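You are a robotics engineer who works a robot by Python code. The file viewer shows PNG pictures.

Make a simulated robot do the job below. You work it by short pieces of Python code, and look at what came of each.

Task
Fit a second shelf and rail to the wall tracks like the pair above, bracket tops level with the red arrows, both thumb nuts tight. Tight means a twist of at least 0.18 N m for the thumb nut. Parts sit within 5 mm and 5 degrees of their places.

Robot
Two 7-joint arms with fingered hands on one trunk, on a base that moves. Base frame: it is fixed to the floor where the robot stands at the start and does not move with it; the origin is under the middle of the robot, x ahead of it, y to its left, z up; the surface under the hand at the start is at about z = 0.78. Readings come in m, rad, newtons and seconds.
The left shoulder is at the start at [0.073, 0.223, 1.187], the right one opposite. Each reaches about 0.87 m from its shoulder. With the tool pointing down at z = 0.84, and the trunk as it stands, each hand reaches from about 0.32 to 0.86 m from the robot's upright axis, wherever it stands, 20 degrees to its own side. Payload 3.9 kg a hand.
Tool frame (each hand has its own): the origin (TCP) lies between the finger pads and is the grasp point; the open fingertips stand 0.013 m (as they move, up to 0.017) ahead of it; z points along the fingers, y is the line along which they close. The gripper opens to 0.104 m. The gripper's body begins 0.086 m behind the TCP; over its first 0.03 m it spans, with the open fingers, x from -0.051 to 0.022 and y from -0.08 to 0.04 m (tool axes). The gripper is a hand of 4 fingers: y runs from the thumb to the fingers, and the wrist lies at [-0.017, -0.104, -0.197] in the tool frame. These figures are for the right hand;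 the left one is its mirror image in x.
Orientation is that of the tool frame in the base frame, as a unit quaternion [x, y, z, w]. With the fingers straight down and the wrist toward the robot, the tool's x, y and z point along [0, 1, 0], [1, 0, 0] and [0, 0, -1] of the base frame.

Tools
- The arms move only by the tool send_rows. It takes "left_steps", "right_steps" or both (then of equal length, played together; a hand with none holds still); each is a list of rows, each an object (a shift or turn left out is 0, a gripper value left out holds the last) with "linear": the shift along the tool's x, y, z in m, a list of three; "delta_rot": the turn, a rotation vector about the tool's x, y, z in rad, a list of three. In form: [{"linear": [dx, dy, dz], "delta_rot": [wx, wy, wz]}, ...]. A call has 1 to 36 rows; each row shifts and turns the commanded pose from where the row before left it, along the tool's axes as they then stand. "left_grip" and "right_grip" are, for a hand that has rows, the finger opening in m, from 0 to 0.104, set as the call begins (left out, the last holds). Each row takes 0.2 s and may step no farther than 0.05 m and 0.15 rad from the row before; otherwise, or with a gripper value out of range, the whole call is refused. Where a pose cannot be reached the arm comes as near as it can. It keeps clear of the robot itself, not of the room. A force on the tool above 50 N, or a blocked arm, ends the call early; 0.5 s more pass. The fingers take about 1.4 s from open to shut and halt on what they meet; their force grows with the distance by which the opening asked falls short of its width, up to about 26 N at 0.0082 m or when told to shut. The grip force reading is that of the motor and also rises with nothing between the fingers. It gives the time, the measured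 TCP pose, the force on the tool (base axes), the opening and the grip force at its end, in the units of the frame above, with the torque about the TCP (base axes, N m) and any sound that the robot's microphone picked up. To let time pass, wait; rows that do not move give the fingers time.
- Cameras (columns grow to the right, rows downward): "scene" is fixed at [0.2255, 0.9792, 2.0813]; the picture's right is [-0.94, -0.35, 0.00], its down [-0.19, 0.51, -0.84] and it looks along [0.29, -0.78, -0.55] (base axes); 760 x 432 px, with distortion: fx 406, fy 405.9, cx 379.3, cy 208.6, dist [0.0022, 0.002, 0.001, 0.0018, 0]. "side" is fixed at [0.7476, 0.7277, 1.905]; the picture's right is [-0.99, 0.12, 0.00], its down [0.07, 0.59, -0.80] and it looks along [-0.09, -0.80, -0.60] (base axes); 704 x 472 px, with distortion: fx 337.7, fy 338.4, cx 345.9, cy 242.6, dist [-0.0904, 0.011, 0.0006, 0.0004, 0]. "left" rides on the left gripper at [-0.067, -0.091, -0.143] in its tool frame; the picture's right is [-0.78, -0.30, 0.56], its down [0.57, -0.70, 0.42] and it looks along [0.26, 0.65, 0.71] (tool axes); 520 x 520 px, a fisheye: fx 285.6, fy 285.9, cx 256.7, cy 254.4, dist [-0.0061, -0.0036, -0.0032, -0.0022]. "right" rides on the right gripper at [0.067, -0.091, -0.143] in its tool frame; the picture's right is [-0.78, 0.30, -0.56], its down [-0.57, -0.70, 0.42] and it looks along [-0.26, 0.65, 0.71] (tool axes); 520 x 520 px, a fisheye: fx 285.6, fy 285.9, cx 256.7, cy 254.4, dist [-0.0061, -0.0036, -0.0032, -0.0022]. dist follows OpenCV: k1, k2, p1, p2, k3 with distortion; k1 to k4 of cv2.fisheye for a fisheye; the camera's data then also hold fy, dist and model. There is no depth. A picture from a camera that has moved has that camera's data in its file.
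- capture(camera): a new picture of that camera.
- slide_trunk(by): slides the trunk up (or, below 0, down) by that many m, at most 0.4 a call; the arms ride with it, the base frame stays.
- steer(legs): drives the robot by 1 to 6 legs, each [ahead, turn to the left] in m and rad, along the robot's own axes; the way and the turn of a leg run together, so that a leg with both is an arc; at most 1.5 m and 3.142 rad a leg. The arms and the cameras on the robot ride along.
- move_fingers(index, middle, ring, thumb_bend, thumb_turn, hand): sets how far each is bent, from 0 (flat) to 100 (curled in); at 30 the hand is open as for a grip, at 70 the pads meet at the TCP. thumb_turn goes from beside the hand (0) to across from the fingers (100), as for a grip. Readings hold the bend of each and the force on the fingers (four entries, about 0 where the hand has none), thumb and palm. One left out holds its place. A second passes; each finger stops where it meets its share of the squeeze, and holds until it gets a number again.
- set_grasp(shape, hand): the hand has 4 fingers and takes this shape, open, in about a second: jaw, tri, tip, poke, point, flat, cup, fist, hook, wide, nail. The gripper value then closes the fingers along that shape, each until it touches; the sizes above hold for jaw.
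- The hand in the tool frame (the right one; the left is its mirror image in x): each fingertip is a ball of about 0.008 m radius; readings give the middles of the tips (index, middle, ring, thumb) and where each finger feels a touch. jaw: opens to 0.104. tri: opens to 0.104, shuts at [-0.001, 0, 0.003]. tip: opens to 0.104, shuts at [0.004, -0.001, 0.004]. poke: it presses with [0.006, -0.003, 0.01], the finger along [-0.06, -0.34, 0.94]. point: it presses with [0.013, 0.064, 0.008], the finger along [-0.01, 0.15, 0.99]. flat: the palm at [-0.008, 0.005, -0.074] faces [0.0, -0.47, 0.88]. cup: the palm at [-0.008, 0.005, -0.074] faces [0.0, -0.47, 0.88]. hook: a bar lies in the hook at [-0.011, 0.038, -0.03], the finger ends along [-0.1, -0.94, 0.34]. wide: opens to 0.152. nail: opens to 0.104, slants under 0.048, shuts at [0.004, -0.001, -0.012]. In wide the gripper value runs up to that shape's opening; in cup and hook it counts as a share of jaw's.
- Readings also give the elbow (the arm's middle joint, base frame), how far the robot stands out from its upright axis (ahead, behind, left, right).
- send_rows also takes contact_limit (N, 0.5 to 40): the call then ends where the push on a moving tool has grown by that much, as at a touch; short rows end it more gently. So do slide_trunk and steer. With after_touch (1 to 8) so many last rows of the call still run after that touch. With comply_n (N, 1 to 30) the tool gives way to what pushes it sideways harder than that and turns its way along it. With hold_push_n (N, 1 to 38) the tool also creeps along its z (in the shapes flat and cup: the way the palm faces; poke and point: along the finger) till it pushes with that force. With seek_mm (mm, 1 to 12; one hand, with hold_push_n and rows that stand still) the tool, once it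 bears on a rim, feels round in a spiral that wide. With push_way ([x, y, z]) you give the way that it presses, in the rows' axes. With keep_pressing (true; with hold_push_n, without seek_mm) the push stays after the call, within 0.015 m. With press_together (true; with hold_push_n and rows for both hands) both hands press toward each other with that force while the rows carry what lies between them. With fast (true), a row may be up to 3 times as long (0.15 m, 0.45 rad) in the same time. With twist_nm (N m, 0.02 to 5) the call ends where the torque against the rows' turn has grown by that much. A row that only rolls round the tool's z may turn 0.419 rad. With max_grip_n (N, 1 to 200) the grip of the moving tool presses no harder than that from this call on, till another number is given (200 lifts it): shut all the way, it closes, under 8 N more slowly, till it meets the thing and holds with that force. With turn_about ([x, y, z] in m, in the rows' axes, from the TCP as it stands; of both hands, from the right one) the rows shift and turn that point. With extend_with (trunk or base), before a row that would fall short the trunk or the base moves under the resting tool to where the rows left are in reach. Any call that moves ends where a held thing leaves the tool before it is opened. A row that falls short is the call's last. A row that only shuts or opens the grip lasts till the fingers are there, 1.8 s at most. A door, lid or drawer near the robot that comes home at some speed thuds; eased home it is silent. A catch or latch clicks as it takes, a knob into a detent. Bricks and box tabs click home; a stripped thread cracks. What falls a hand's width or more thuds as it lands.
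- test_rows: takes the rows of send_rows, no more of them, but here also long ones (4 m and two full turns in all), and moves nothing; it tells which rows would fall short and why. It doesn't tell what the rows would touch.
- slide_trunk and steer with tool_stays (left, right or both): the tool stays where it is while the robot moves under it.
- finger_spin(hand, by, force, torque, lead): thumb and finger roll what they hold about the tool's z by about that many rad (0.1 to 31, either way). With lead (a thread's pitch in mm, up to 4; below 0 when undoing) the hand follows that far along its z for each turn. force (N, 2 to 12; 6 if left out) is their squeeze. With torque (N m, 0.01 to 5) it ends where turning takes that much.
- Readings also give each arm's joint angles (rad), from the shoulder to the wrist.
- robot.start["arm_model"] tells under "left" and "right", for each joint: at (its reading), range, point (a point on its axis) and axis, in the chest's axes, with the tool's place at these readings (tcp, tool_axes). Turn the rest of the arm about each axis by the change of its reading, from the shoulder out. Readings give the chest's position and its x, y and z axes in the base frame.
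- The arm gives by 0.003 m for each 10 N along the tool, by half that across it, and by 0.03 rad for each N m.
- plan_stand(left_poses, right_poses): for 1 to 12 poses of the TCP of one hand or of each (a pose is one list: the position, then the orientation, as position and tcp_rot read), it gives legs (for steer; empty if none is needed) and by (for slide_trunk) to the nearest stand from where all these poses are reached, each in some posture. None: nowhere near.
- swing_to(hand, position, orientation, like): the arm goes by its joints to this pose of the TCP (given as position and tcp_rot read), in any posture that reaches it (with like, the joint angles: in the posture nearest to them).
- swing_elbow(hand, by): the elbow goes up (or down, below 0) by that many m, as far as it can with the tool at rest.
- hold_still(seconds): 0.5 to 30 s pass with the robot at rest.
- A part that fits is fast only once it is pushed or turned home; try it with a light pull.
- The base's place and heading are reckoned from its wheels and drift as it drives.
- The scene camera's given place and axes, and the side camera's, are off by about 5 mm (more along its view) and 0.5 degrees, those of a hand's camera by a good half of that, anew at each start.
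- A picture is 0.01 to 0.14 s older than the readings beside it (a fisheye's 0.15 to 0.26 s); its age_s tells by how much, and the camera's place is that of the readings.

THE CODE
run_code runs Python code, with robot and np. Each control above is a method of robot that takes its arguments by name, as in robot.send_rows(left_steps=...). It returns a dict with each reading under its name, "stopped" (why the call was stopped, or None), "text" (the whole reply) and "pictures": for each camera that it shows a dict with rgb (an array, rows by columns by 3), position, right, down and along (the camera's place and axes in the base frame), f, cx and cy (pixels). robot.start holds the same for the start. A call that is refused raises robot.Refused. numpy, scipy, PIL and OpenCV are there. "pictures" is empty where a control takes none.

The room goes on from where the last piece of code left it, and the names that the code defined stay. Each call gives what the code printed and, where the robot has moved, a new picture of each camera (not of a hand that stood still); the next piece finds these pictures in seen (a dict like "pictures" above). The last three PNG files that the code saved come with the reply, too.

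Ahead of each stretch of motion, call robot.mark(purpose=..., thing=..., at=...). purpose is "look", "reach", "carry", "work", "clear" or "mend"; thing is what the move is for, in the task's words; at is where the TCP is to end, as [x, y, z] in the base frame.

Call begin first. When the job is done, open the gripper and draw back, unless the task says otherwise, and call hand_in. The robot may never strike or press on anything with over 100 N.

Request:
begin()

```text
The code runs in /workdir/runs/start0.
clock: 0.0
left_position: [0.4395, 0.2563, 1.0006]
left_tcp_rot: [0.707, 0.707, 0.0, 0.0]
left_wrist_force: [0.1, 0.7, 0.3]
left_ft_torque: [0.0, 0.03, 0.01]
left_opening: 0.1037
left_gripper_force: 0.1
left_shape: jaw
left_bend: [30.0, 30.0, 30.0, 30.0, 98.0]
left_finger forces: [0.0, 0.0, 0.1, 0.0, 0.0, 0.1]
left_fingertips: [[-0.0121, 0.0592, 0.0034], [0.011, 0.0604, 0.0046], [0.0345, 0.0599, 0.0004], [-0.0004, -0.0596, 0.001]]
left_joint angles: [0.154, 0.084, -0.012, 2.51, 0.047, -2.011, 0.11]
left_elbow: [0.1439, 0.2451, 0.908]
right_position: [0.5457, -0.2622, 0.9778]
right_tcp_rot: [0.707, 0.707, 0.0, 0.0]
right_wrist_force: [-0.1, 0.6, 0.1]
right_ft_torque: [0.0, 0.0, -0.01]
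right_opening: 0.1035
right_gripper_force: 0.0
right_shape: jaw
right_bend: [30.0, 30.0, 30.0, 30.0, 98.0]
right_finger forces: [0.1, 0.0, 0.0, 0.0, 0.0, 0.0]
right_fingertips: [[0.0119, 0.0594, 0.0031], [-0.0117, 0.0603, 0.0037], [-0.0349, 0.0589, -0.0001], [-0.0002, -0.0601, 0.0006]]
right_joint angles: [0.288, 0.445, -0.08, 2.175, 0.346, -1.738, 0.38]
right_elbow: [0.1834, -0.3397, 0.9427]
trunk travel left (down, up): [-0.64, 0.3]
robot x, y, heading: [0.0017, 0.0016, 0.001]
stands out: [0.624, 0.235, 0.309, 0.409]
chest position: [0.0002, -0.0007, 1.186]
chest axes: [[1.0, 0.0, -0.0001], [0.0, 1.0, 0.0], [0.0001, 0.0, 1.0]]
at 0 s; pictures: scene, right, left, side
```

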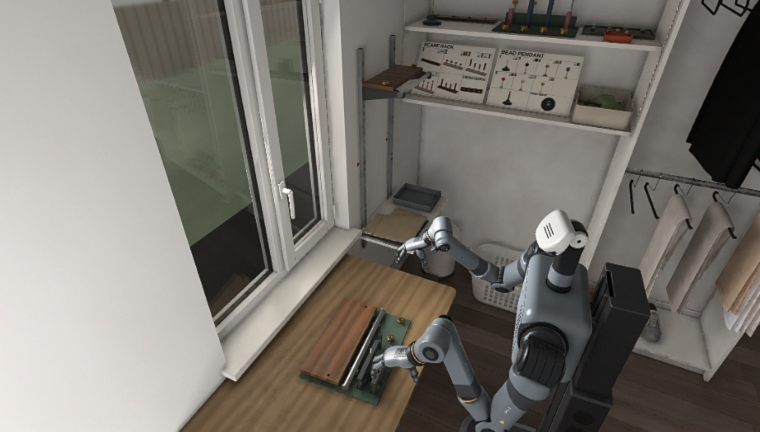

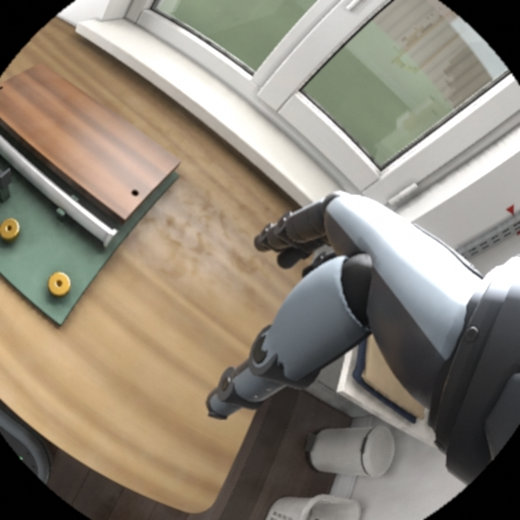

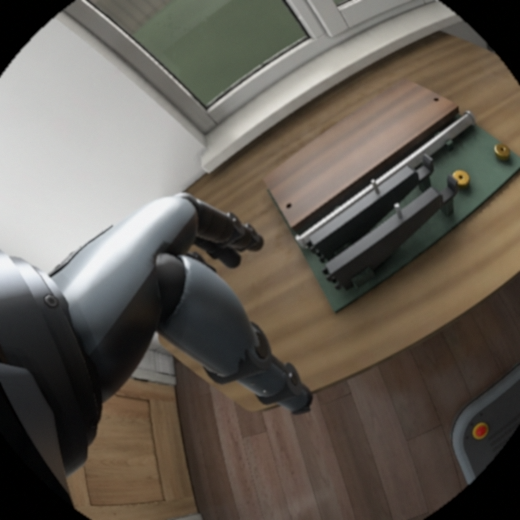

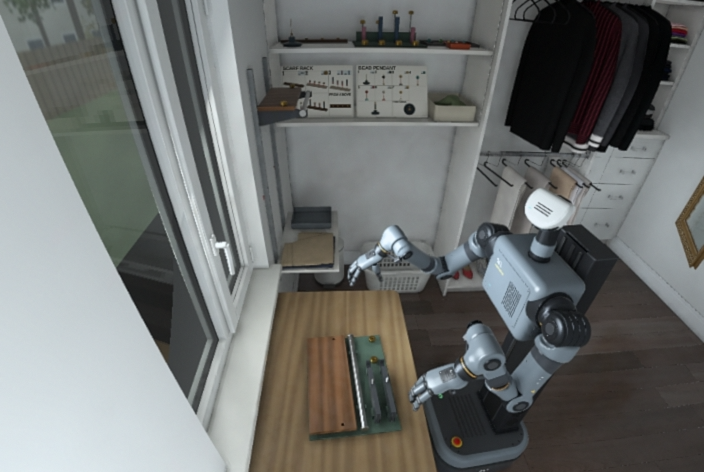

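```python
import cv2, os, json
from PIL import Image
S=robot.start
print(S.keys())
for k,v in S['pictures'].items():
    print(k,{a:(b if a!='rgb' else b.shape) for a,b in v.items()})
print(S['arm_model'])
def crop(p,box,s,name):
    im=Image.fromarray(p['rgb'] if isinstance(p,dict) else p).crop(box)
    im=im.resize((int(im.width*s),int(im.height*s)),Image.BICUBIC); im.save(name); return im
P=S['pictures']
crop(P['scene'],(330,20,470,260),5,'a.png')
crop(P['side'],(230,40,350,280),5,'b.png')
crop(P['left'],(250,60,520,330),4,'c.png')
print(os.getcwd(), os.listdir('.'))
```

```text
dict_keys(['stopped', 'text', 'clock', 'left_position', 'left_tcp_rot', 'left_wrist_force', 'left_ft_torque', 'left_opening', 'left_gripper_force', 'left_shape', 'left_bend', 'left_finger forces', 'left_fingertips', 'left_joint angles', 'left_elbow', 'right_position', 'right_tcp_rot', 'right_wrist_force', 'right_ft_torque', 'right_opening', 'right_gripper_force', 'right_shape', 'right_bend', 'right_finger forces', 'right_fingertips', 'right_joint angles', 'right_elbow', 'trunk travel left (down, up)', 'robot x, y, heading', 'stands out', 'chest position', 'chest axes', 'pictures', 'arm_model'])
scene {'position': array([0.2255, 0.9792, 2.0813]), 'right': array([-0.9369, -0.3497,  0.    ]), 'down': array([-0.1909,  0.5115, -0.8378]), 'along': array([ 0.293 , -0.7849, -0.546 ]), 'f': 406.0, 'cx': 379.3, 'cy': 208.6, 'fy': 405.9, 'dist': array([0.0022, 0.002 , 0.001 , 0.0018, 0.    ]), 'model': 'radial', 'age_s': 0.102, 'rgb': (432, 760, 3)}
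right {'position': array([ 0.4571, -0.196 ,  1.1207]), 'right': array([ 0.2974, -0.7752,  0.5574]), 'down': array([-0.7015, -0.5734, -0.4231]), 'along': array([ 0.6477, -0.2652, -0.7143]), 'f': 285.6, 'cx': 256.7, 'cy': 254.4, 'fy': 285.9, 'dist': array([-0.0061, -0.0036, -0.0032, -0.0022]), 'model': 'fisheye', 'age_s': 0.197, 'rgb': (520, 520, 3)}
left {'position': array([0.35  , 0.1872, 1.1437]), 'right': array([-0.2974, -0.7759, -0.5565]), 'down': array([-0.7012,  0.573 , -0.4243]), 'along': array([ 0.648 ,  0.264 , -0.7144]), 'f': 285.6, 'cx': 256.7, 'cy': 254.4, 'fy': 285.9, 'dist': array([-0.0061, -0.0036, -0.0032, -0.0022]), 'model': 'fisheye', 'age_s': 0.225, 'rgb': (520, 520, 3)}
side {'position': array([0.7476, 0.7277, 1.905 ]), 'right': array([-0.9931,  0.1174,  0.    ]), 'down': array([ 0.07  ,  0.5923, -0.8027]), 'along': array([-0.0942, -0.7971, -0.5964]), 'f': 337.7, 'cx': 345.9, 'cy': 242.6, 'fy': 338.4, 'dist': array([-0.0904,  0.011 ,  0.0006,  0.0004,  0.    ]), 'model': 'radial', 'age_s': 0.091, 'rgb': (472, 704, 3)}
{'left': {'at': [0.15446, 0.0836, -0.01204, 2.50909, 0.04765, -2.0101, 0.10926], 'range': [[-1.15192, 2.96706], [-0.40143, 2.56563], [-2.56563, 2.56563], [0.03491, 2.51327], [-2.86234, 2.86234], [-2.00713, 2.00713], [-3.00197, 3.00197]], 'point': [[0.0698, 0.1536, 0.0001], [0.073, 0.223, 0.0003], [0.086, 0.2299, -0.0852], [0.1459, 0.2445, -0.2803], [0.2227, 0.2337, -0.198], [0.3353, 0.2721, 0.0102], [0.3684, 0.2721, -0.0337]], 'axis': [[0.0, -0.9553, -0.2955], [0.9881, -0.0455, 0.1471], [-0.1504, -0.0801, 0.9854], [-0.0449, -0.9951, -0.0877], [-0.4625, 0.0985, -0.8811], [-0.087, -0.9941, -0.0655], [-0.6018, 0.0001, 0.7986]], 'slides': [False, False, False, False, False, False, False], 'tcp': [0.4397, 0.2553, -0.1863], 'tool_axes': [[0.0,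 1.0, -0.0001], [1.0, 0.0, 0.0], [0.0, -0.0001, -1.0]]}, 'right': {'at': [0.28746, 0.44541, -0.08081, 2.17451, 0.34575, -1.7387, 0.38066], 'range': [[-1.15192, 2.96706], [-0.40143, 2.56563], [-2.56563, 2.56563], [0.03491, 2.51327], [-2.86234, 2.86234], [-2.00713, 2.00713], [-3.00197, 3.00197]], 'point': [[0.0698, -0.1535, 0.0001], [0.0757, -0.2228, 0.0009], [0.1, -0.2591, -0.074], [0.1854, -0.3393, -0.2418], [0.2772, -0.3069, -0.1843], [0.4416, -0.279, -0.012], [0.4747, -0.279, -0.0559]], 'axis': [[0.0, -0.9553, 0.2955], [-0.9589, -0.0838, -0.271], [0.2807, -0.4189, -0.8636], [0.0364, -0.8944, 0.4457], [0.6302, 0.3667, 0.6843], [0.2971, -0.9283, 0.2238], [0.6018, 0.0001, -0.7986]], 'slides': [False, False, False, False, False, False, False], 'tcp': [0.546, -0.2622, -0.2085], 'tool_axes': [[-0.0004, 1.0, -0.0002], [1.0, 0.0004, 0.0], [0.0, -0.0002, -1.0]]}}
/workdir/runs/start0 ['now.json', '.link', '.new', 'a.png', '.mark', 'c.png', '.shown', 'printed.txt', 'pics', 'b.png']
at 0 s; pictures: a.png, b.png, c.png
```

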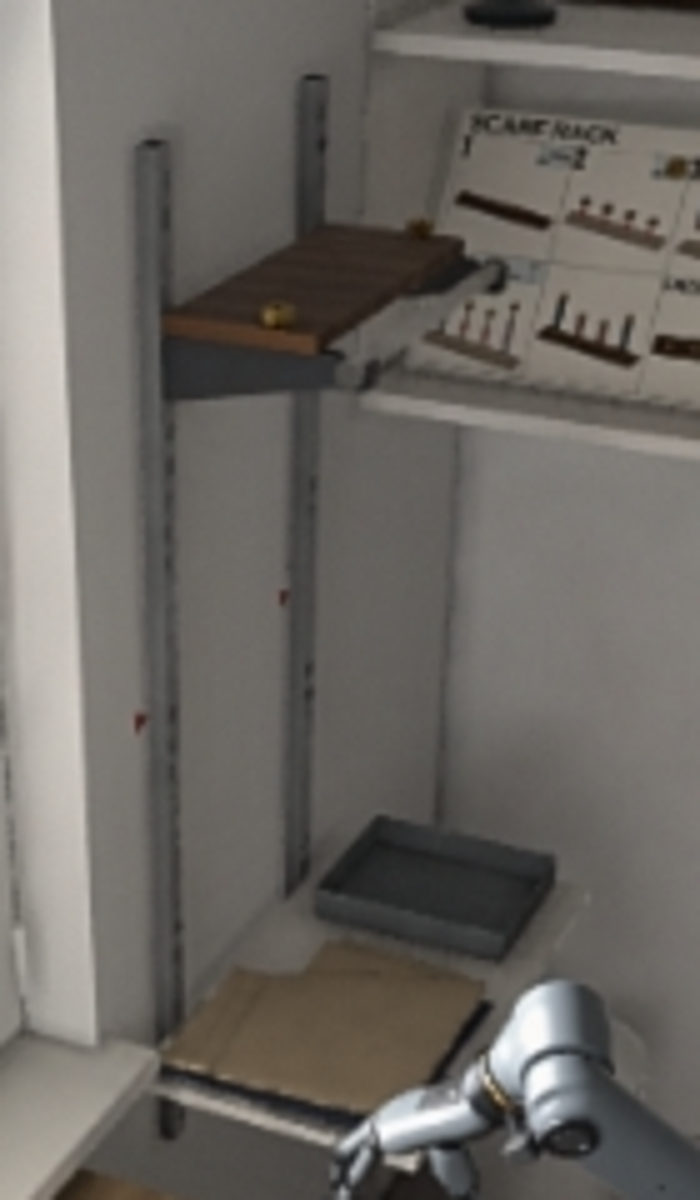

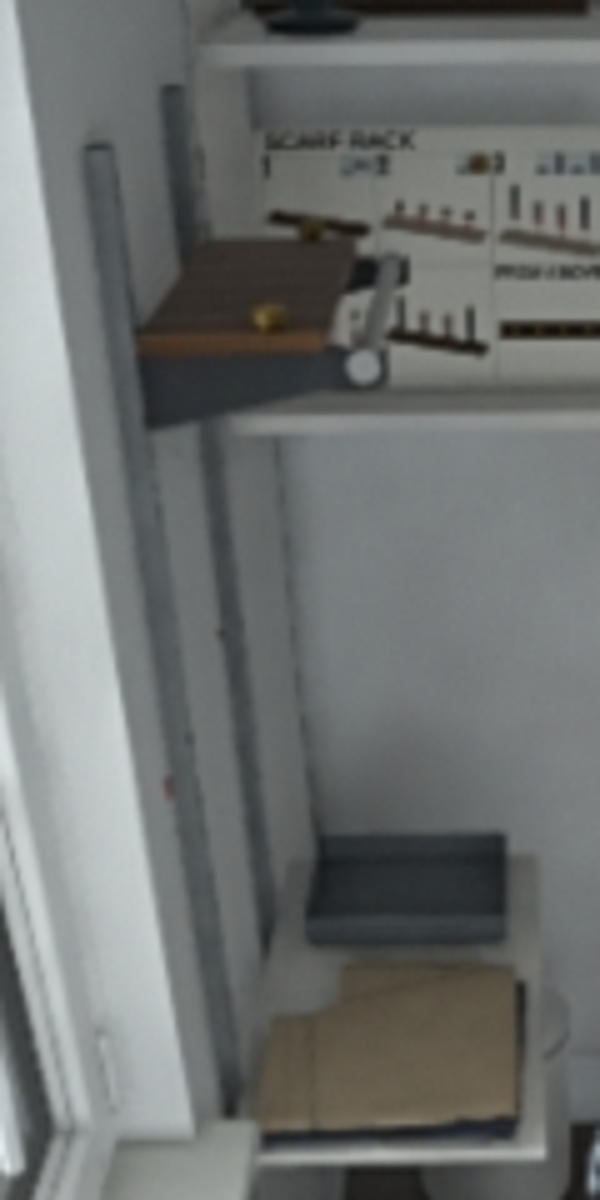

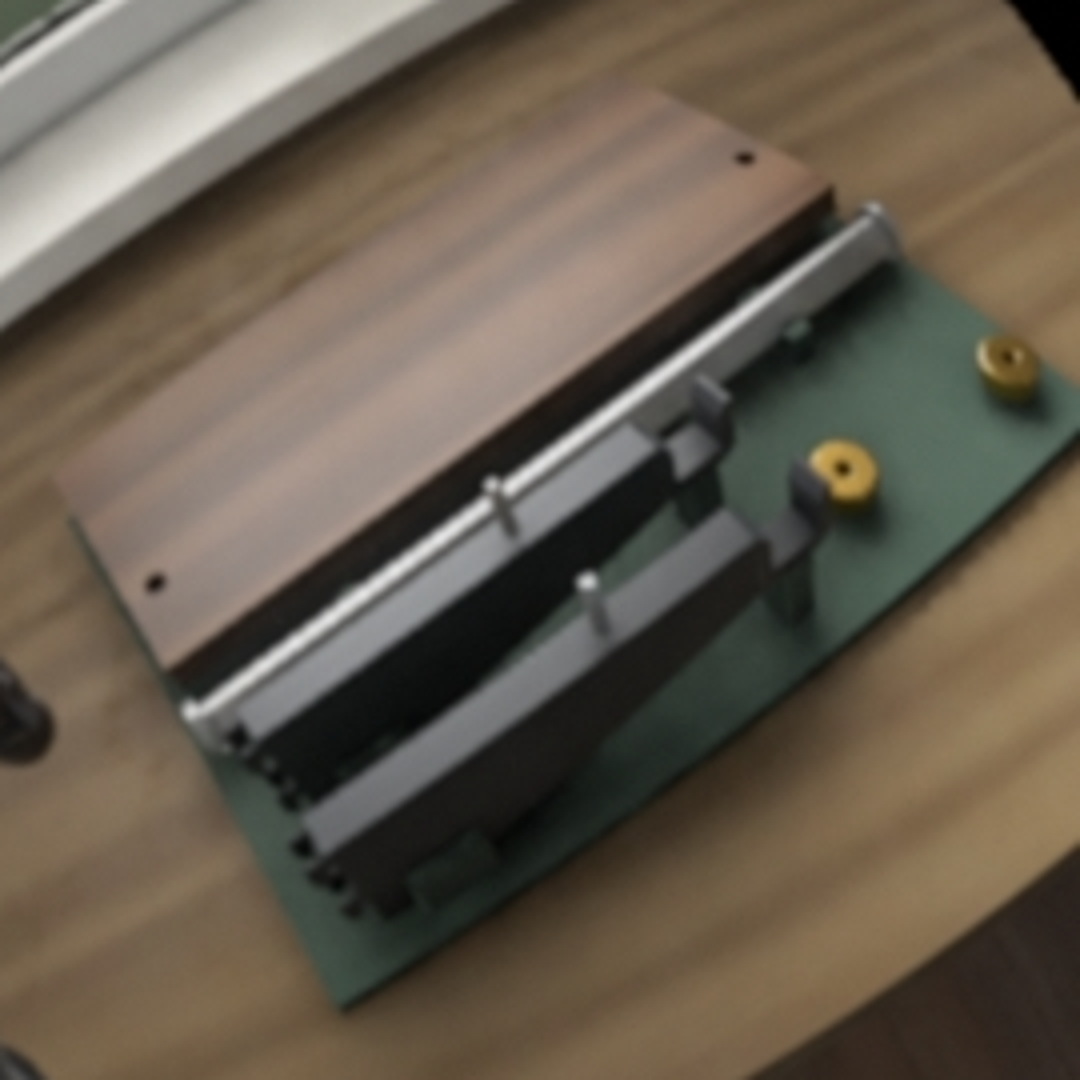

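```python
from scipy.spatial.transform import Rotation as Rot
from scipy.optimize import least_squares
np.set_printoptions(precision=4,suppress=True,linewidth=160)
def Rc(p): return np.array([p['right'],p['down'],p['along']],float).T
def Kc(p): return np.array([[p['f'],0,p['cx']],[0,p.get('fy',p['f']),p['cy']],[0,0,1]])
def proj(p,X):
    X=np.atleast_2d(np.array(X,float)); c=(X-np.array(p['position']))@Rc(p)
    d=np.array(p['dist'],float)
    if p['model']=='fisheye':
        r=np.hypot(c[:,0],c[:,1]); th=np.arctan2(r,c[:,2])
        td=th*(1+d[0]*th**2+d[1]*th**4+d[2]*th**6+d[3]*th**8)
        s=td/np.maximum(r,1e-12); x=c[:,0]*s; y=c[:,1]*s
    else:
        a=c[:,0]/c[:,2]; b=c[:,1]/c[:,2]; r2=a*a+b*b
        k=1+d[0]*r2+d[1]*r2**2+d[4]*r2**3
        x=a*k+2*d[2]*a*b+d[3]*(r2+2*a*a); y=b*k+d[2]*(r2+2*b*b)+2*d[3]*a*b
    return np.stack([p['f']*x+p['cx'],p['fy']*y+p['cy']],1)
def ray(p,uv):
    u,v=uv; d=np.array(p['dist'],float)
    x=(u-p['cx'])/p['f']; y=(v-p['cy'])/p['fy']
    if p['model']=='fisheye':
        td=np.hypot(x,y); th=td
        for _ in range(30): th=td/(1+d[0]*th**2+d[1]*th**4+d[2]*th**6+d[3]*th**8)
        c=np.array([x/max(td,1e-12)*np.sin(th),y/max(td,1e-12)*np.sin(th),np.cos(th)])
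    else:
        q=cv2.undistortPointsIter(np.array([[[u,v]]],float),Kc(p),d,None,None,(3,100,1e-10))[0,0]
        c=np.array([q[0],q[1],1]); c/=np.linalg.norm(c)
    w=Rc(p)@c
    return np.array(p['position'],float), w/np.linalg.norm(w)
def hit(p,uv,ax,val):
    o,d=ray(p,uv); return o+d*(val-o[ax])/d[ax]
def tri(*obs):
    A=np.zeros((3,3)); b=np.zeros(3)
    for p,uv in obs:
        o,d=ray(p,uv); M=np.eye(3)-np.outer(d,d); A+=M; b+=M@o
    X=np.linalg.solve(A,b)
    return X,[np.round(proj(p,X)[0]-uv,1).tolist() for p,uv in obs]
def cap(cam,n=8):
    ims=[]
    for i in range(n):
        r=robot.capture(camera=cam); p=r['pictures'][cam]; ims.append(p['rgb'].astype(np.float32))
    p=dict(p); p['rgbf']=np.mean(ims,0); p['rgb']=np.clip(p['rgbf']+.5,0,255).astype(np.uint8); return p
def zoom(p,box,s,name,gamma=1.0,pts=None,lines=None,grid=10):
    x0,y0,x1,y1=box
    src=p.get('rgbf',p['rgb']).astype(np.float32)
    M=np.array([[1/s,0,x0],[0,1/s,y0]])
    im=cv2.warpAffine(src,M,(int((x1-x0)*s),int((y1-y0)*s)),flags=cv2.INTER_CUBIC|cv2.WARP_INVERSE_MAP)
    im=(255*(np.clip(im,0,255)/255)**gamma).astype(np.uint8).copy()
    if grid:
        for x in range(int(np.ceil(x0/grid))*grid,int(x1),grid):
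            cv2.line(im,(int((x-x0)*s),0),(int((x-x0)*s),8),(255,255,0),1); cv2.putText(im,str(x),(int((x-x0)*s)-12,20),0,0.38,(255,255,0),1)
        for y in range(int(np.ceil(y0/grid))*grid,int(y1),grid):
            cv2.line(im,(0,int((y-y0)*s)),(8,int((y-y0)*s)),(255,255,0),1); cv2.putText(im,str(y),(10,int((y-y0)*s)+4),0,0.38,(255,255,0),1)
    if lines is not None:
        for L in lines:
            L=np.array(L,float); Q=np.concatenate([np.linspace(L[i],L[i+1],8) for i in range(len(L)-1)])
            q=(proj(p,Q)-[x0,y0])*s
            cv2.polylines(im,[np.round(q*16).astype(np.int32)],False,(0,255,255),1,cv2.LINE_AA,4)
    if pts is not None:
        for q in (proj(p,pts)-[x0,y0])*s:
            cv2.drawMarker(im,(int(round(q[0])),int(round(q[1]))),(255,0,255),cv2.MARKER_CROSS,9,1)
    if name: Image.fromarray(im).save(name)
    return im
P0={c:cap(c,12) for c in ['scene','side','left','right']}
print(robot.capture(camera='side')['clock'])
zoom(P0['scene'],(285,290,425,415),8,'a.png',0.7)
zoom(P0['side'],(295,320,420,450),8,'b.png',0.7)
zoom(P0['right'],(0,50,200,340),4,'c.png',0.8,grid=20)
```

```text
Traceback (most recent call last):
  File "code2", line 66, in <module>
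    print(robot.capture(camera='side')['clock'])
          ~~~~~~~~~~~~~~~~~~~~~~~~~~~~^^^^^^^^^
KeyError: 'clock'
at 0 s; pictures: none, as the robot has not moved
```

```python
print(robot.capture(camera='side')['text'])
zoom(P0['scene'],(285,290,425,415),8,'a.png',0.7)
zoom(P0['side'],(295,320,420,450),8,'b.png',0.7)
zoom(P0['right'],(0,50,200,340),4,'c.png',0.8,grid=20)
```

```text
taken
at 0 s; pictures: a.png, b.png, c.png
```

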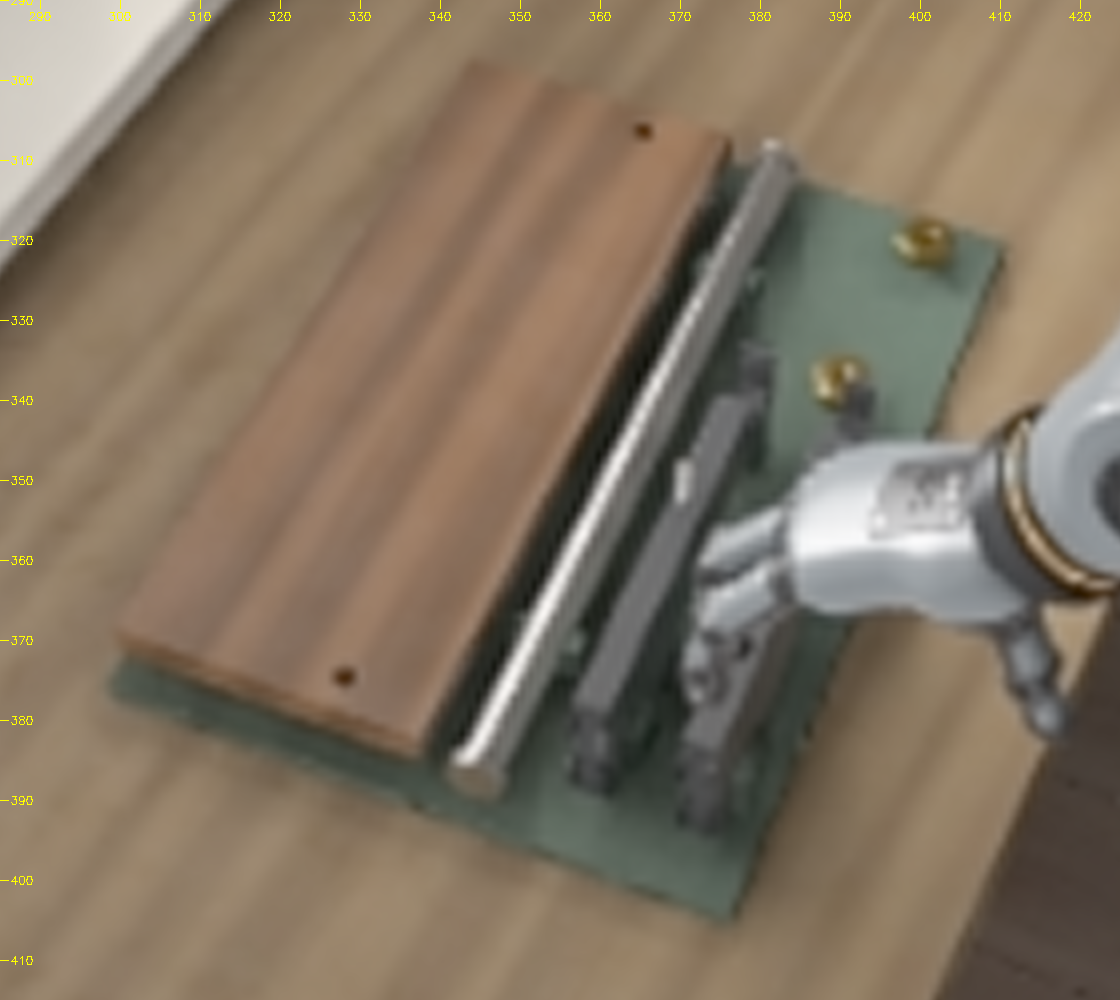

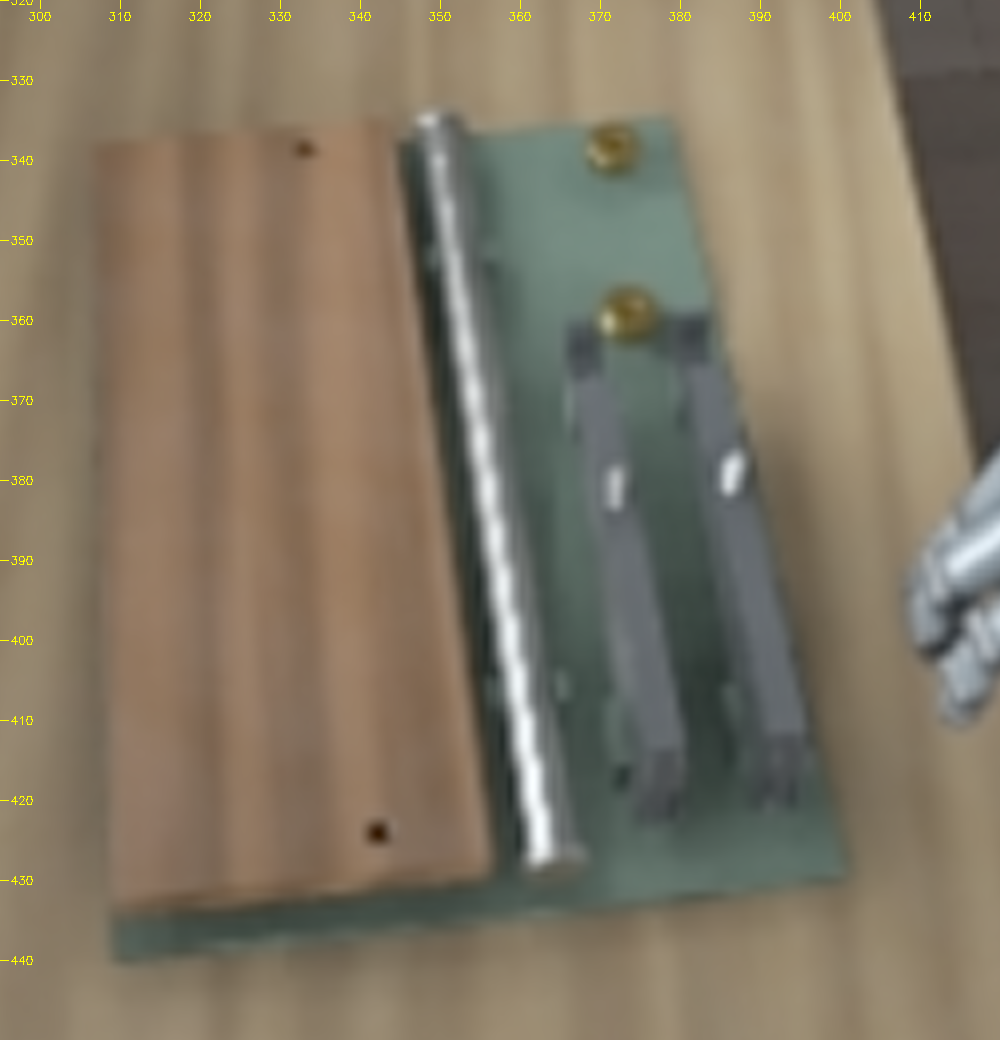

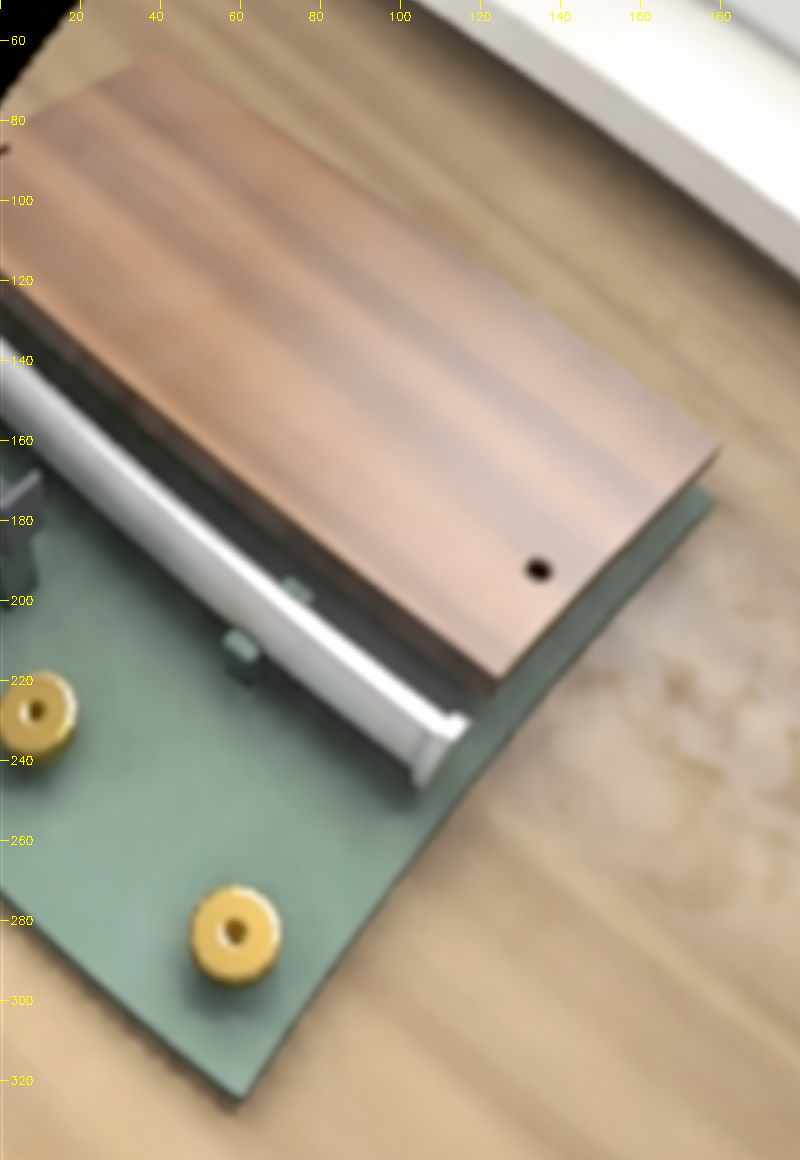

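```python
zoom(P0['left'],(280,170,420,320),8,'a.png',0.55)
zoom(P0['left'],(380,70,520,230),7,'b.png',0.6)
zoom(P0['right'],(430,170,520,290),9,'c.png',0.9)
```

```text
at 0 s; pictures: a.png, b.png, c.png
```

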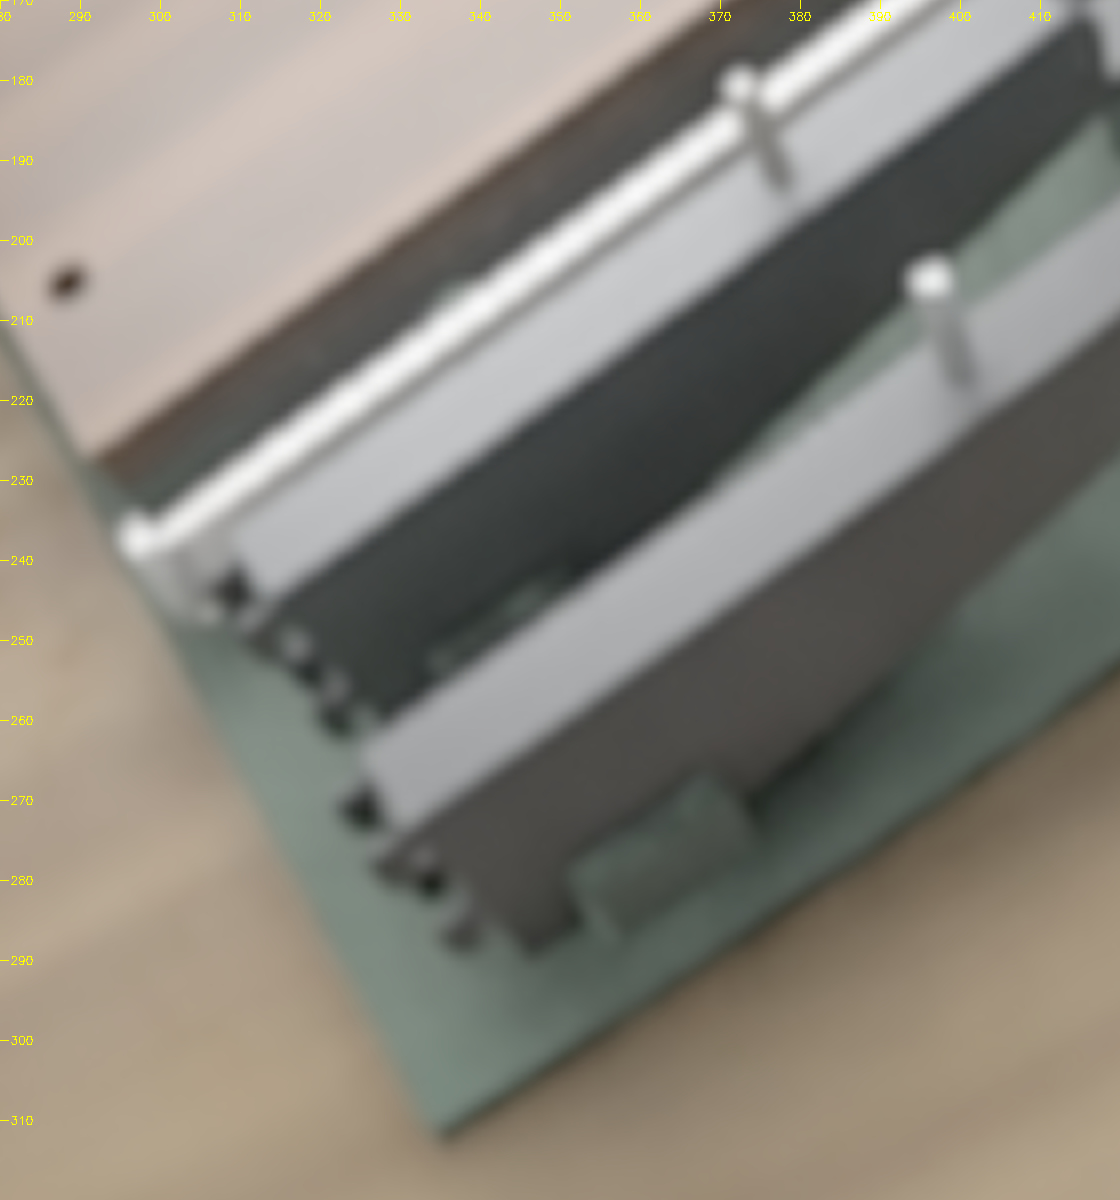

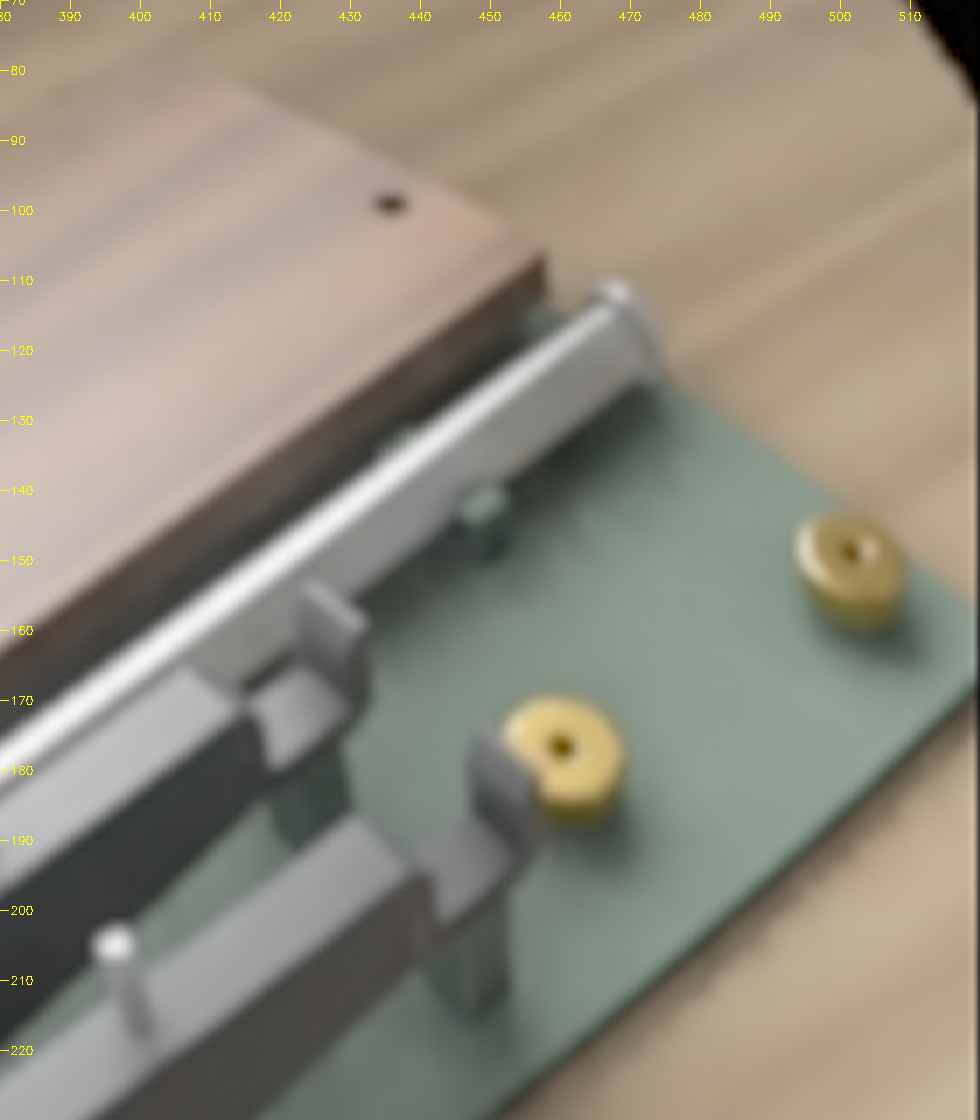

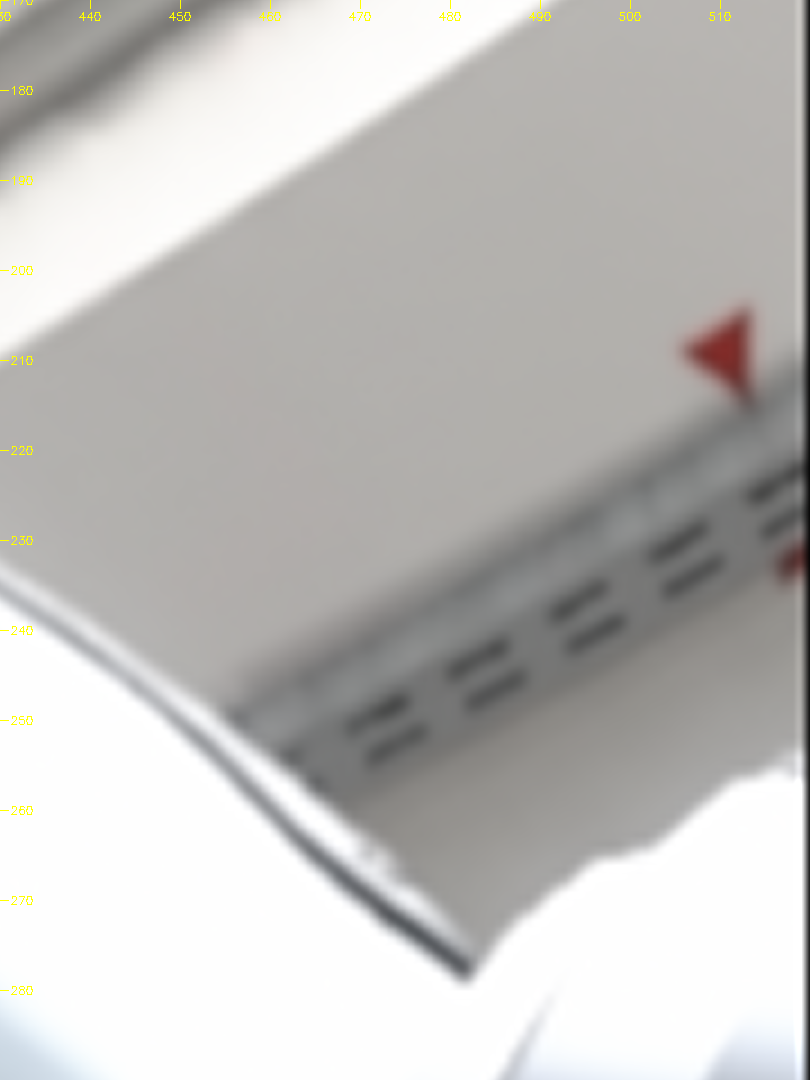

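```python
sc,sd,L0,R0=P0['scene'],P0['side'],P0['left'],P0['right']
pts={
'holeR':[(sc,(365.3,306.3)),(sd,(333.0,338.6)),(L0,(435.8,99.1)),(R0,(134.6,192.4))],
'holeL':[(sc,(328.0,374.5)),(sd,(342.1,424.0)),(L0,(288.4,205.3)),(R0,(0.5,87.3))],
'nut1':[(sc,(400.6,319.8)),(sd,(371.6,338.3)),(L0,(501.6,148.8)),(R0,(58.9,282.7))],
'nut2':[(sc,(390,337)),(sd,(373.7,358.8)),(L0,(460.2,176.6)),(R0,(9.1,227.6))],
'matNL':[(sc,(376.6,404.6)),(sd,(401,430)),(L0,(335.3,311.5))],
'matNR':[(sc,(410.5,320.3)),(sd,(379,334.8)),(R0,(60,325))],
'studA':[(sc,(370.5,348)),(sd,(372,379)),(L0,(372.5,180.7))],
'studB':[(sd,(386.8,377.3)),(L0,(396.3,205))],
'shNR':[(sc,(376,307.3)),(sd,(344.5,335)),(L0,(457.8,106)),(R0,(124.5,219.5))],
'shNL':[(sc,(338,382.5)),(sd,(356.5,428)),(L0,(291,227.8))],
'shFR':[(sc,(344,297.8)),(sd,(306.5,338)),(L0,(404,78)),(R0,(180.5,161))],
'shFL':[(sc,(299.7,368.5)),(sd,(309,432.5)),(R0,(40,62.5))],
}
for k,v in pts.items(): print(k,*tri(*v))
zoom(sc,(345,25,440,125),11,'a.png',0.7)
zoom(sd,(240,50,320,135),12,'b.png',0.7)
zoom(sc,(345,115,450,260),8,'c.png',0.7)
```

```text
holeR [ 0.6977 -0.1164  0.8116] [[-0.2, 1.5], [0.4, -1.4], [-1.2, -0.2], [1.7, -0.0]]
holeL [0.6992 0.225  0.8121] [[0.0, 1.7], [0.4, -1.5], [-1.2, -0.0], [1.7, -0.6]]
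nut1 [ 0.5421 -0.1134  0.7956] [[-0.2, 1.4], [0.5, -1.7], [-1.1, 0.5], [1.5, -1.0]]
nut2 [ 0.5524 -0.0159  0.7971] [[0.1, 1.5], [0.2, -1.6], [-1.1, 0.2], [1.5, -1.2]]
matNL [0.51   0.2497 0.776 ] [[-0.5, 2.0], [-0.3, -2.3], [-0.8, 0.1]]
matNR [ 0.5066 -0.1389  0.7787] [[-0.1, 1.6], [0.2, -1.5], [1.2, -2.0]]
studA [0.5858 0.1089 0.8669] [[-0.4, 1.5], [-0.1, -1.7], [-0.5, -0.3]]
studB [0.5354 0.1103 0.8631] [[-0.3, -0.6], [-0.7, 1.8]]
shNR [ 0.6531 -0.1297  0.8105] [[0.3, 1.3], [-0.3, -1.4], [-0.9, -0.0], [0.3, -0.3]]
shNL [0.6562 0.2402 0.8094] [[-0.7, 1.8], [-0.1, -2.1], [-0.5, -0.1]]
shFR [ 0.8025 -0.1315  0.8109] [[-0.3, 1.2], [0.3, -1.4], [-1.1, 0.2], [1.0, 0.4]]
shFL [0.805  0.241  0.8134] [[-0.5, 1.9], [0.7, -1.6], [1.7, -1.1]]
at 0 s; pictures: a.png, b.png, c.png
```

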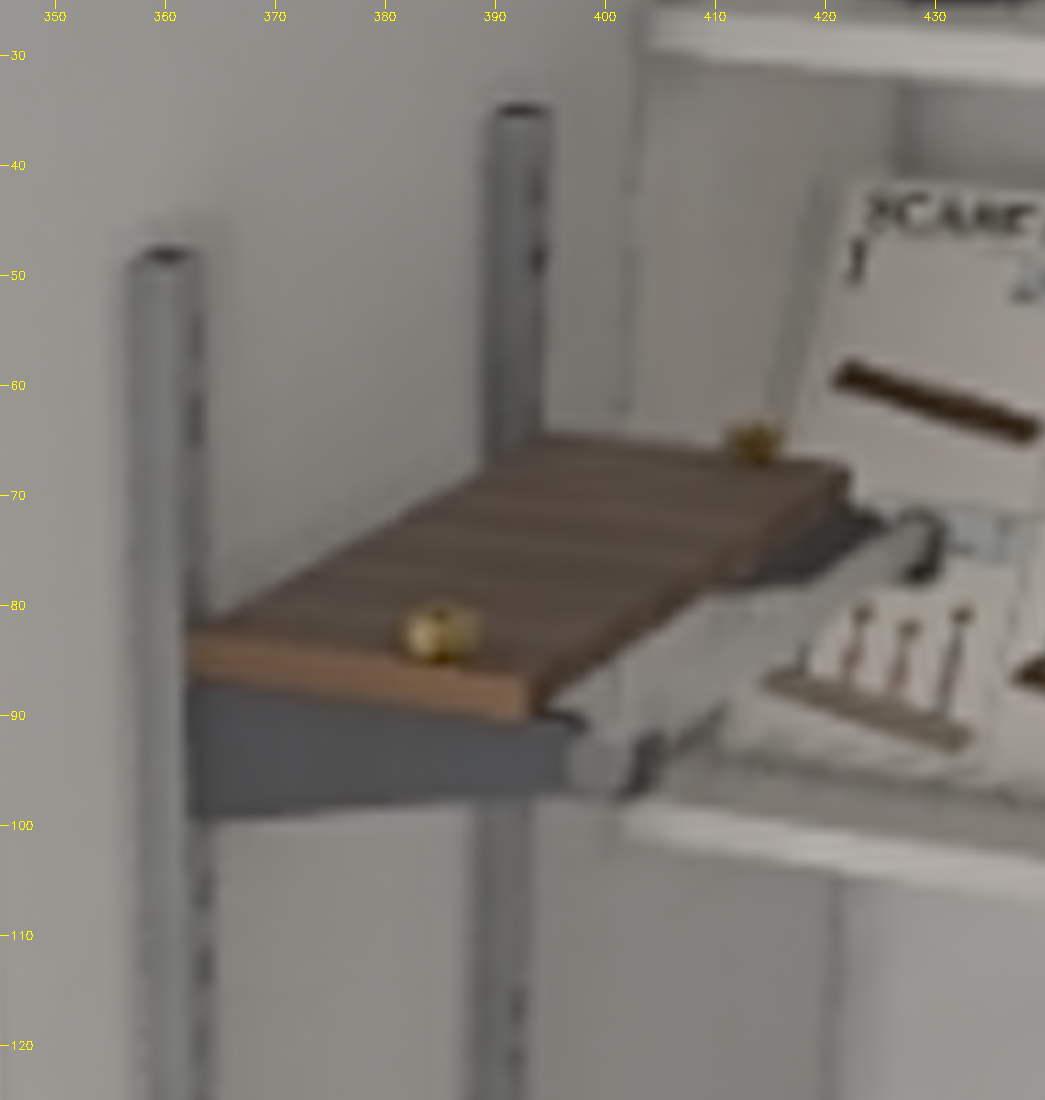

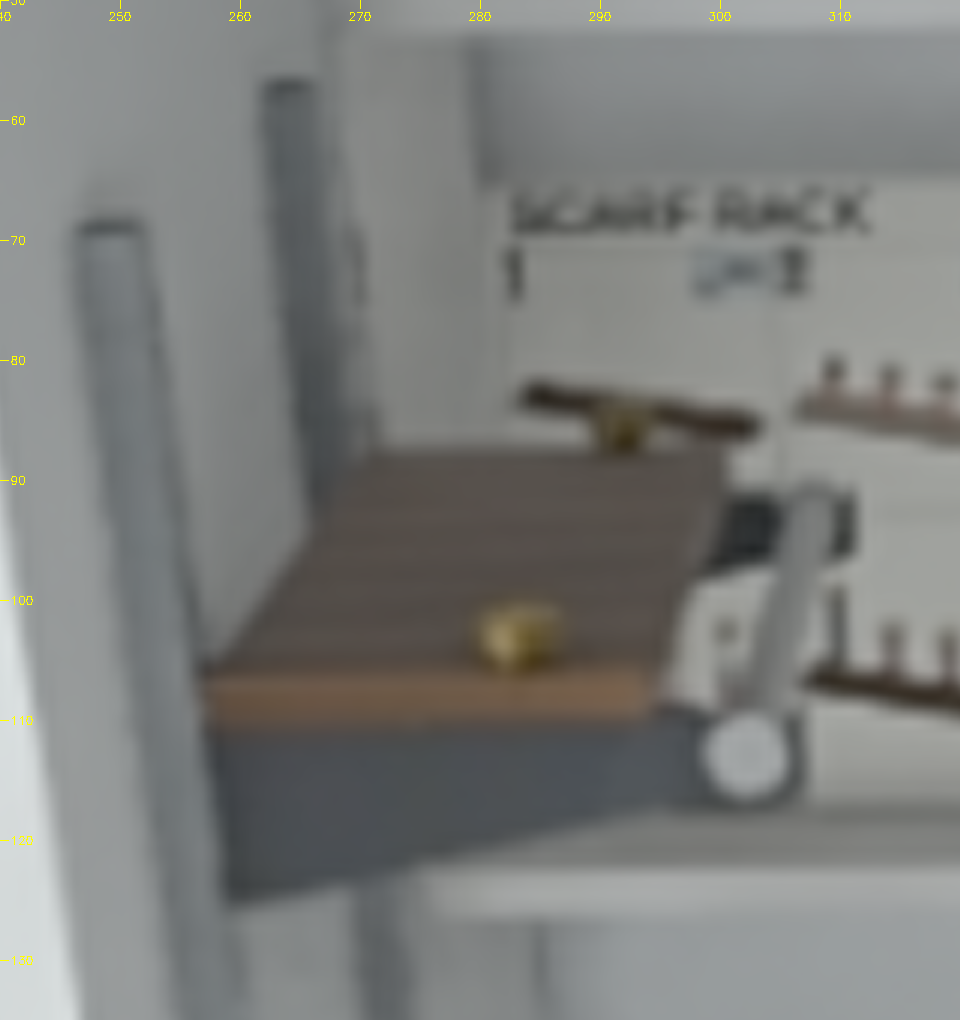

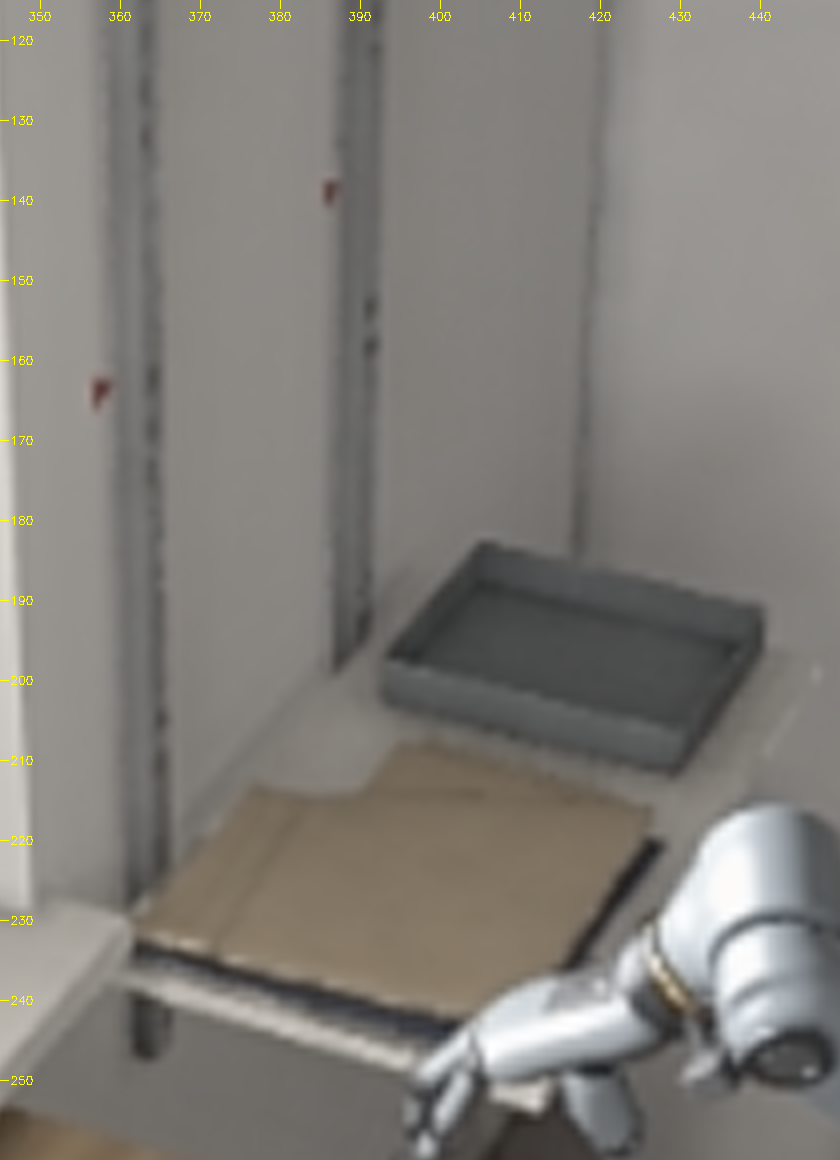

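```python
zoom(sd,(250,150,360,310),7,'a.png',0.7)
def tips(r,h):
    return np.array(r[h+'_position'])+Rot.from_quat(r[h+'_tcp_rot']).apply(np.array(r[h+'_fingertips']))
T=np.concatenate([tips(S,'left'),tips(S,'right')])
ims=[zoom(sd,(340,230,420,300),7,None,0.8,pts=T),zoom(sd,(395,355,475,425),7,None,0.8,pts=T),zoom(sc,(380,215,460,285),7,None,0.8,pts=T),zoom(sc,(360,330,440,400),7,None,0.8,pts=T)]
Image.fromarray(np.vstack([np.hstack(ims[:2]),np.hstack(ims[2:])])).save('b.png')
ims=[zoom(L0,(170,190,330,430),4,None,0.7,pts=T[:4],grid=20),zoom(R0,(190,190,350,430),4,None,0.7,pts=T[4:],grid=20)]
Image.fromarray(np.hstack(ims)).save('c.png')
```

```text
at 0 s; pictures: a.png, b.png, c.png
```

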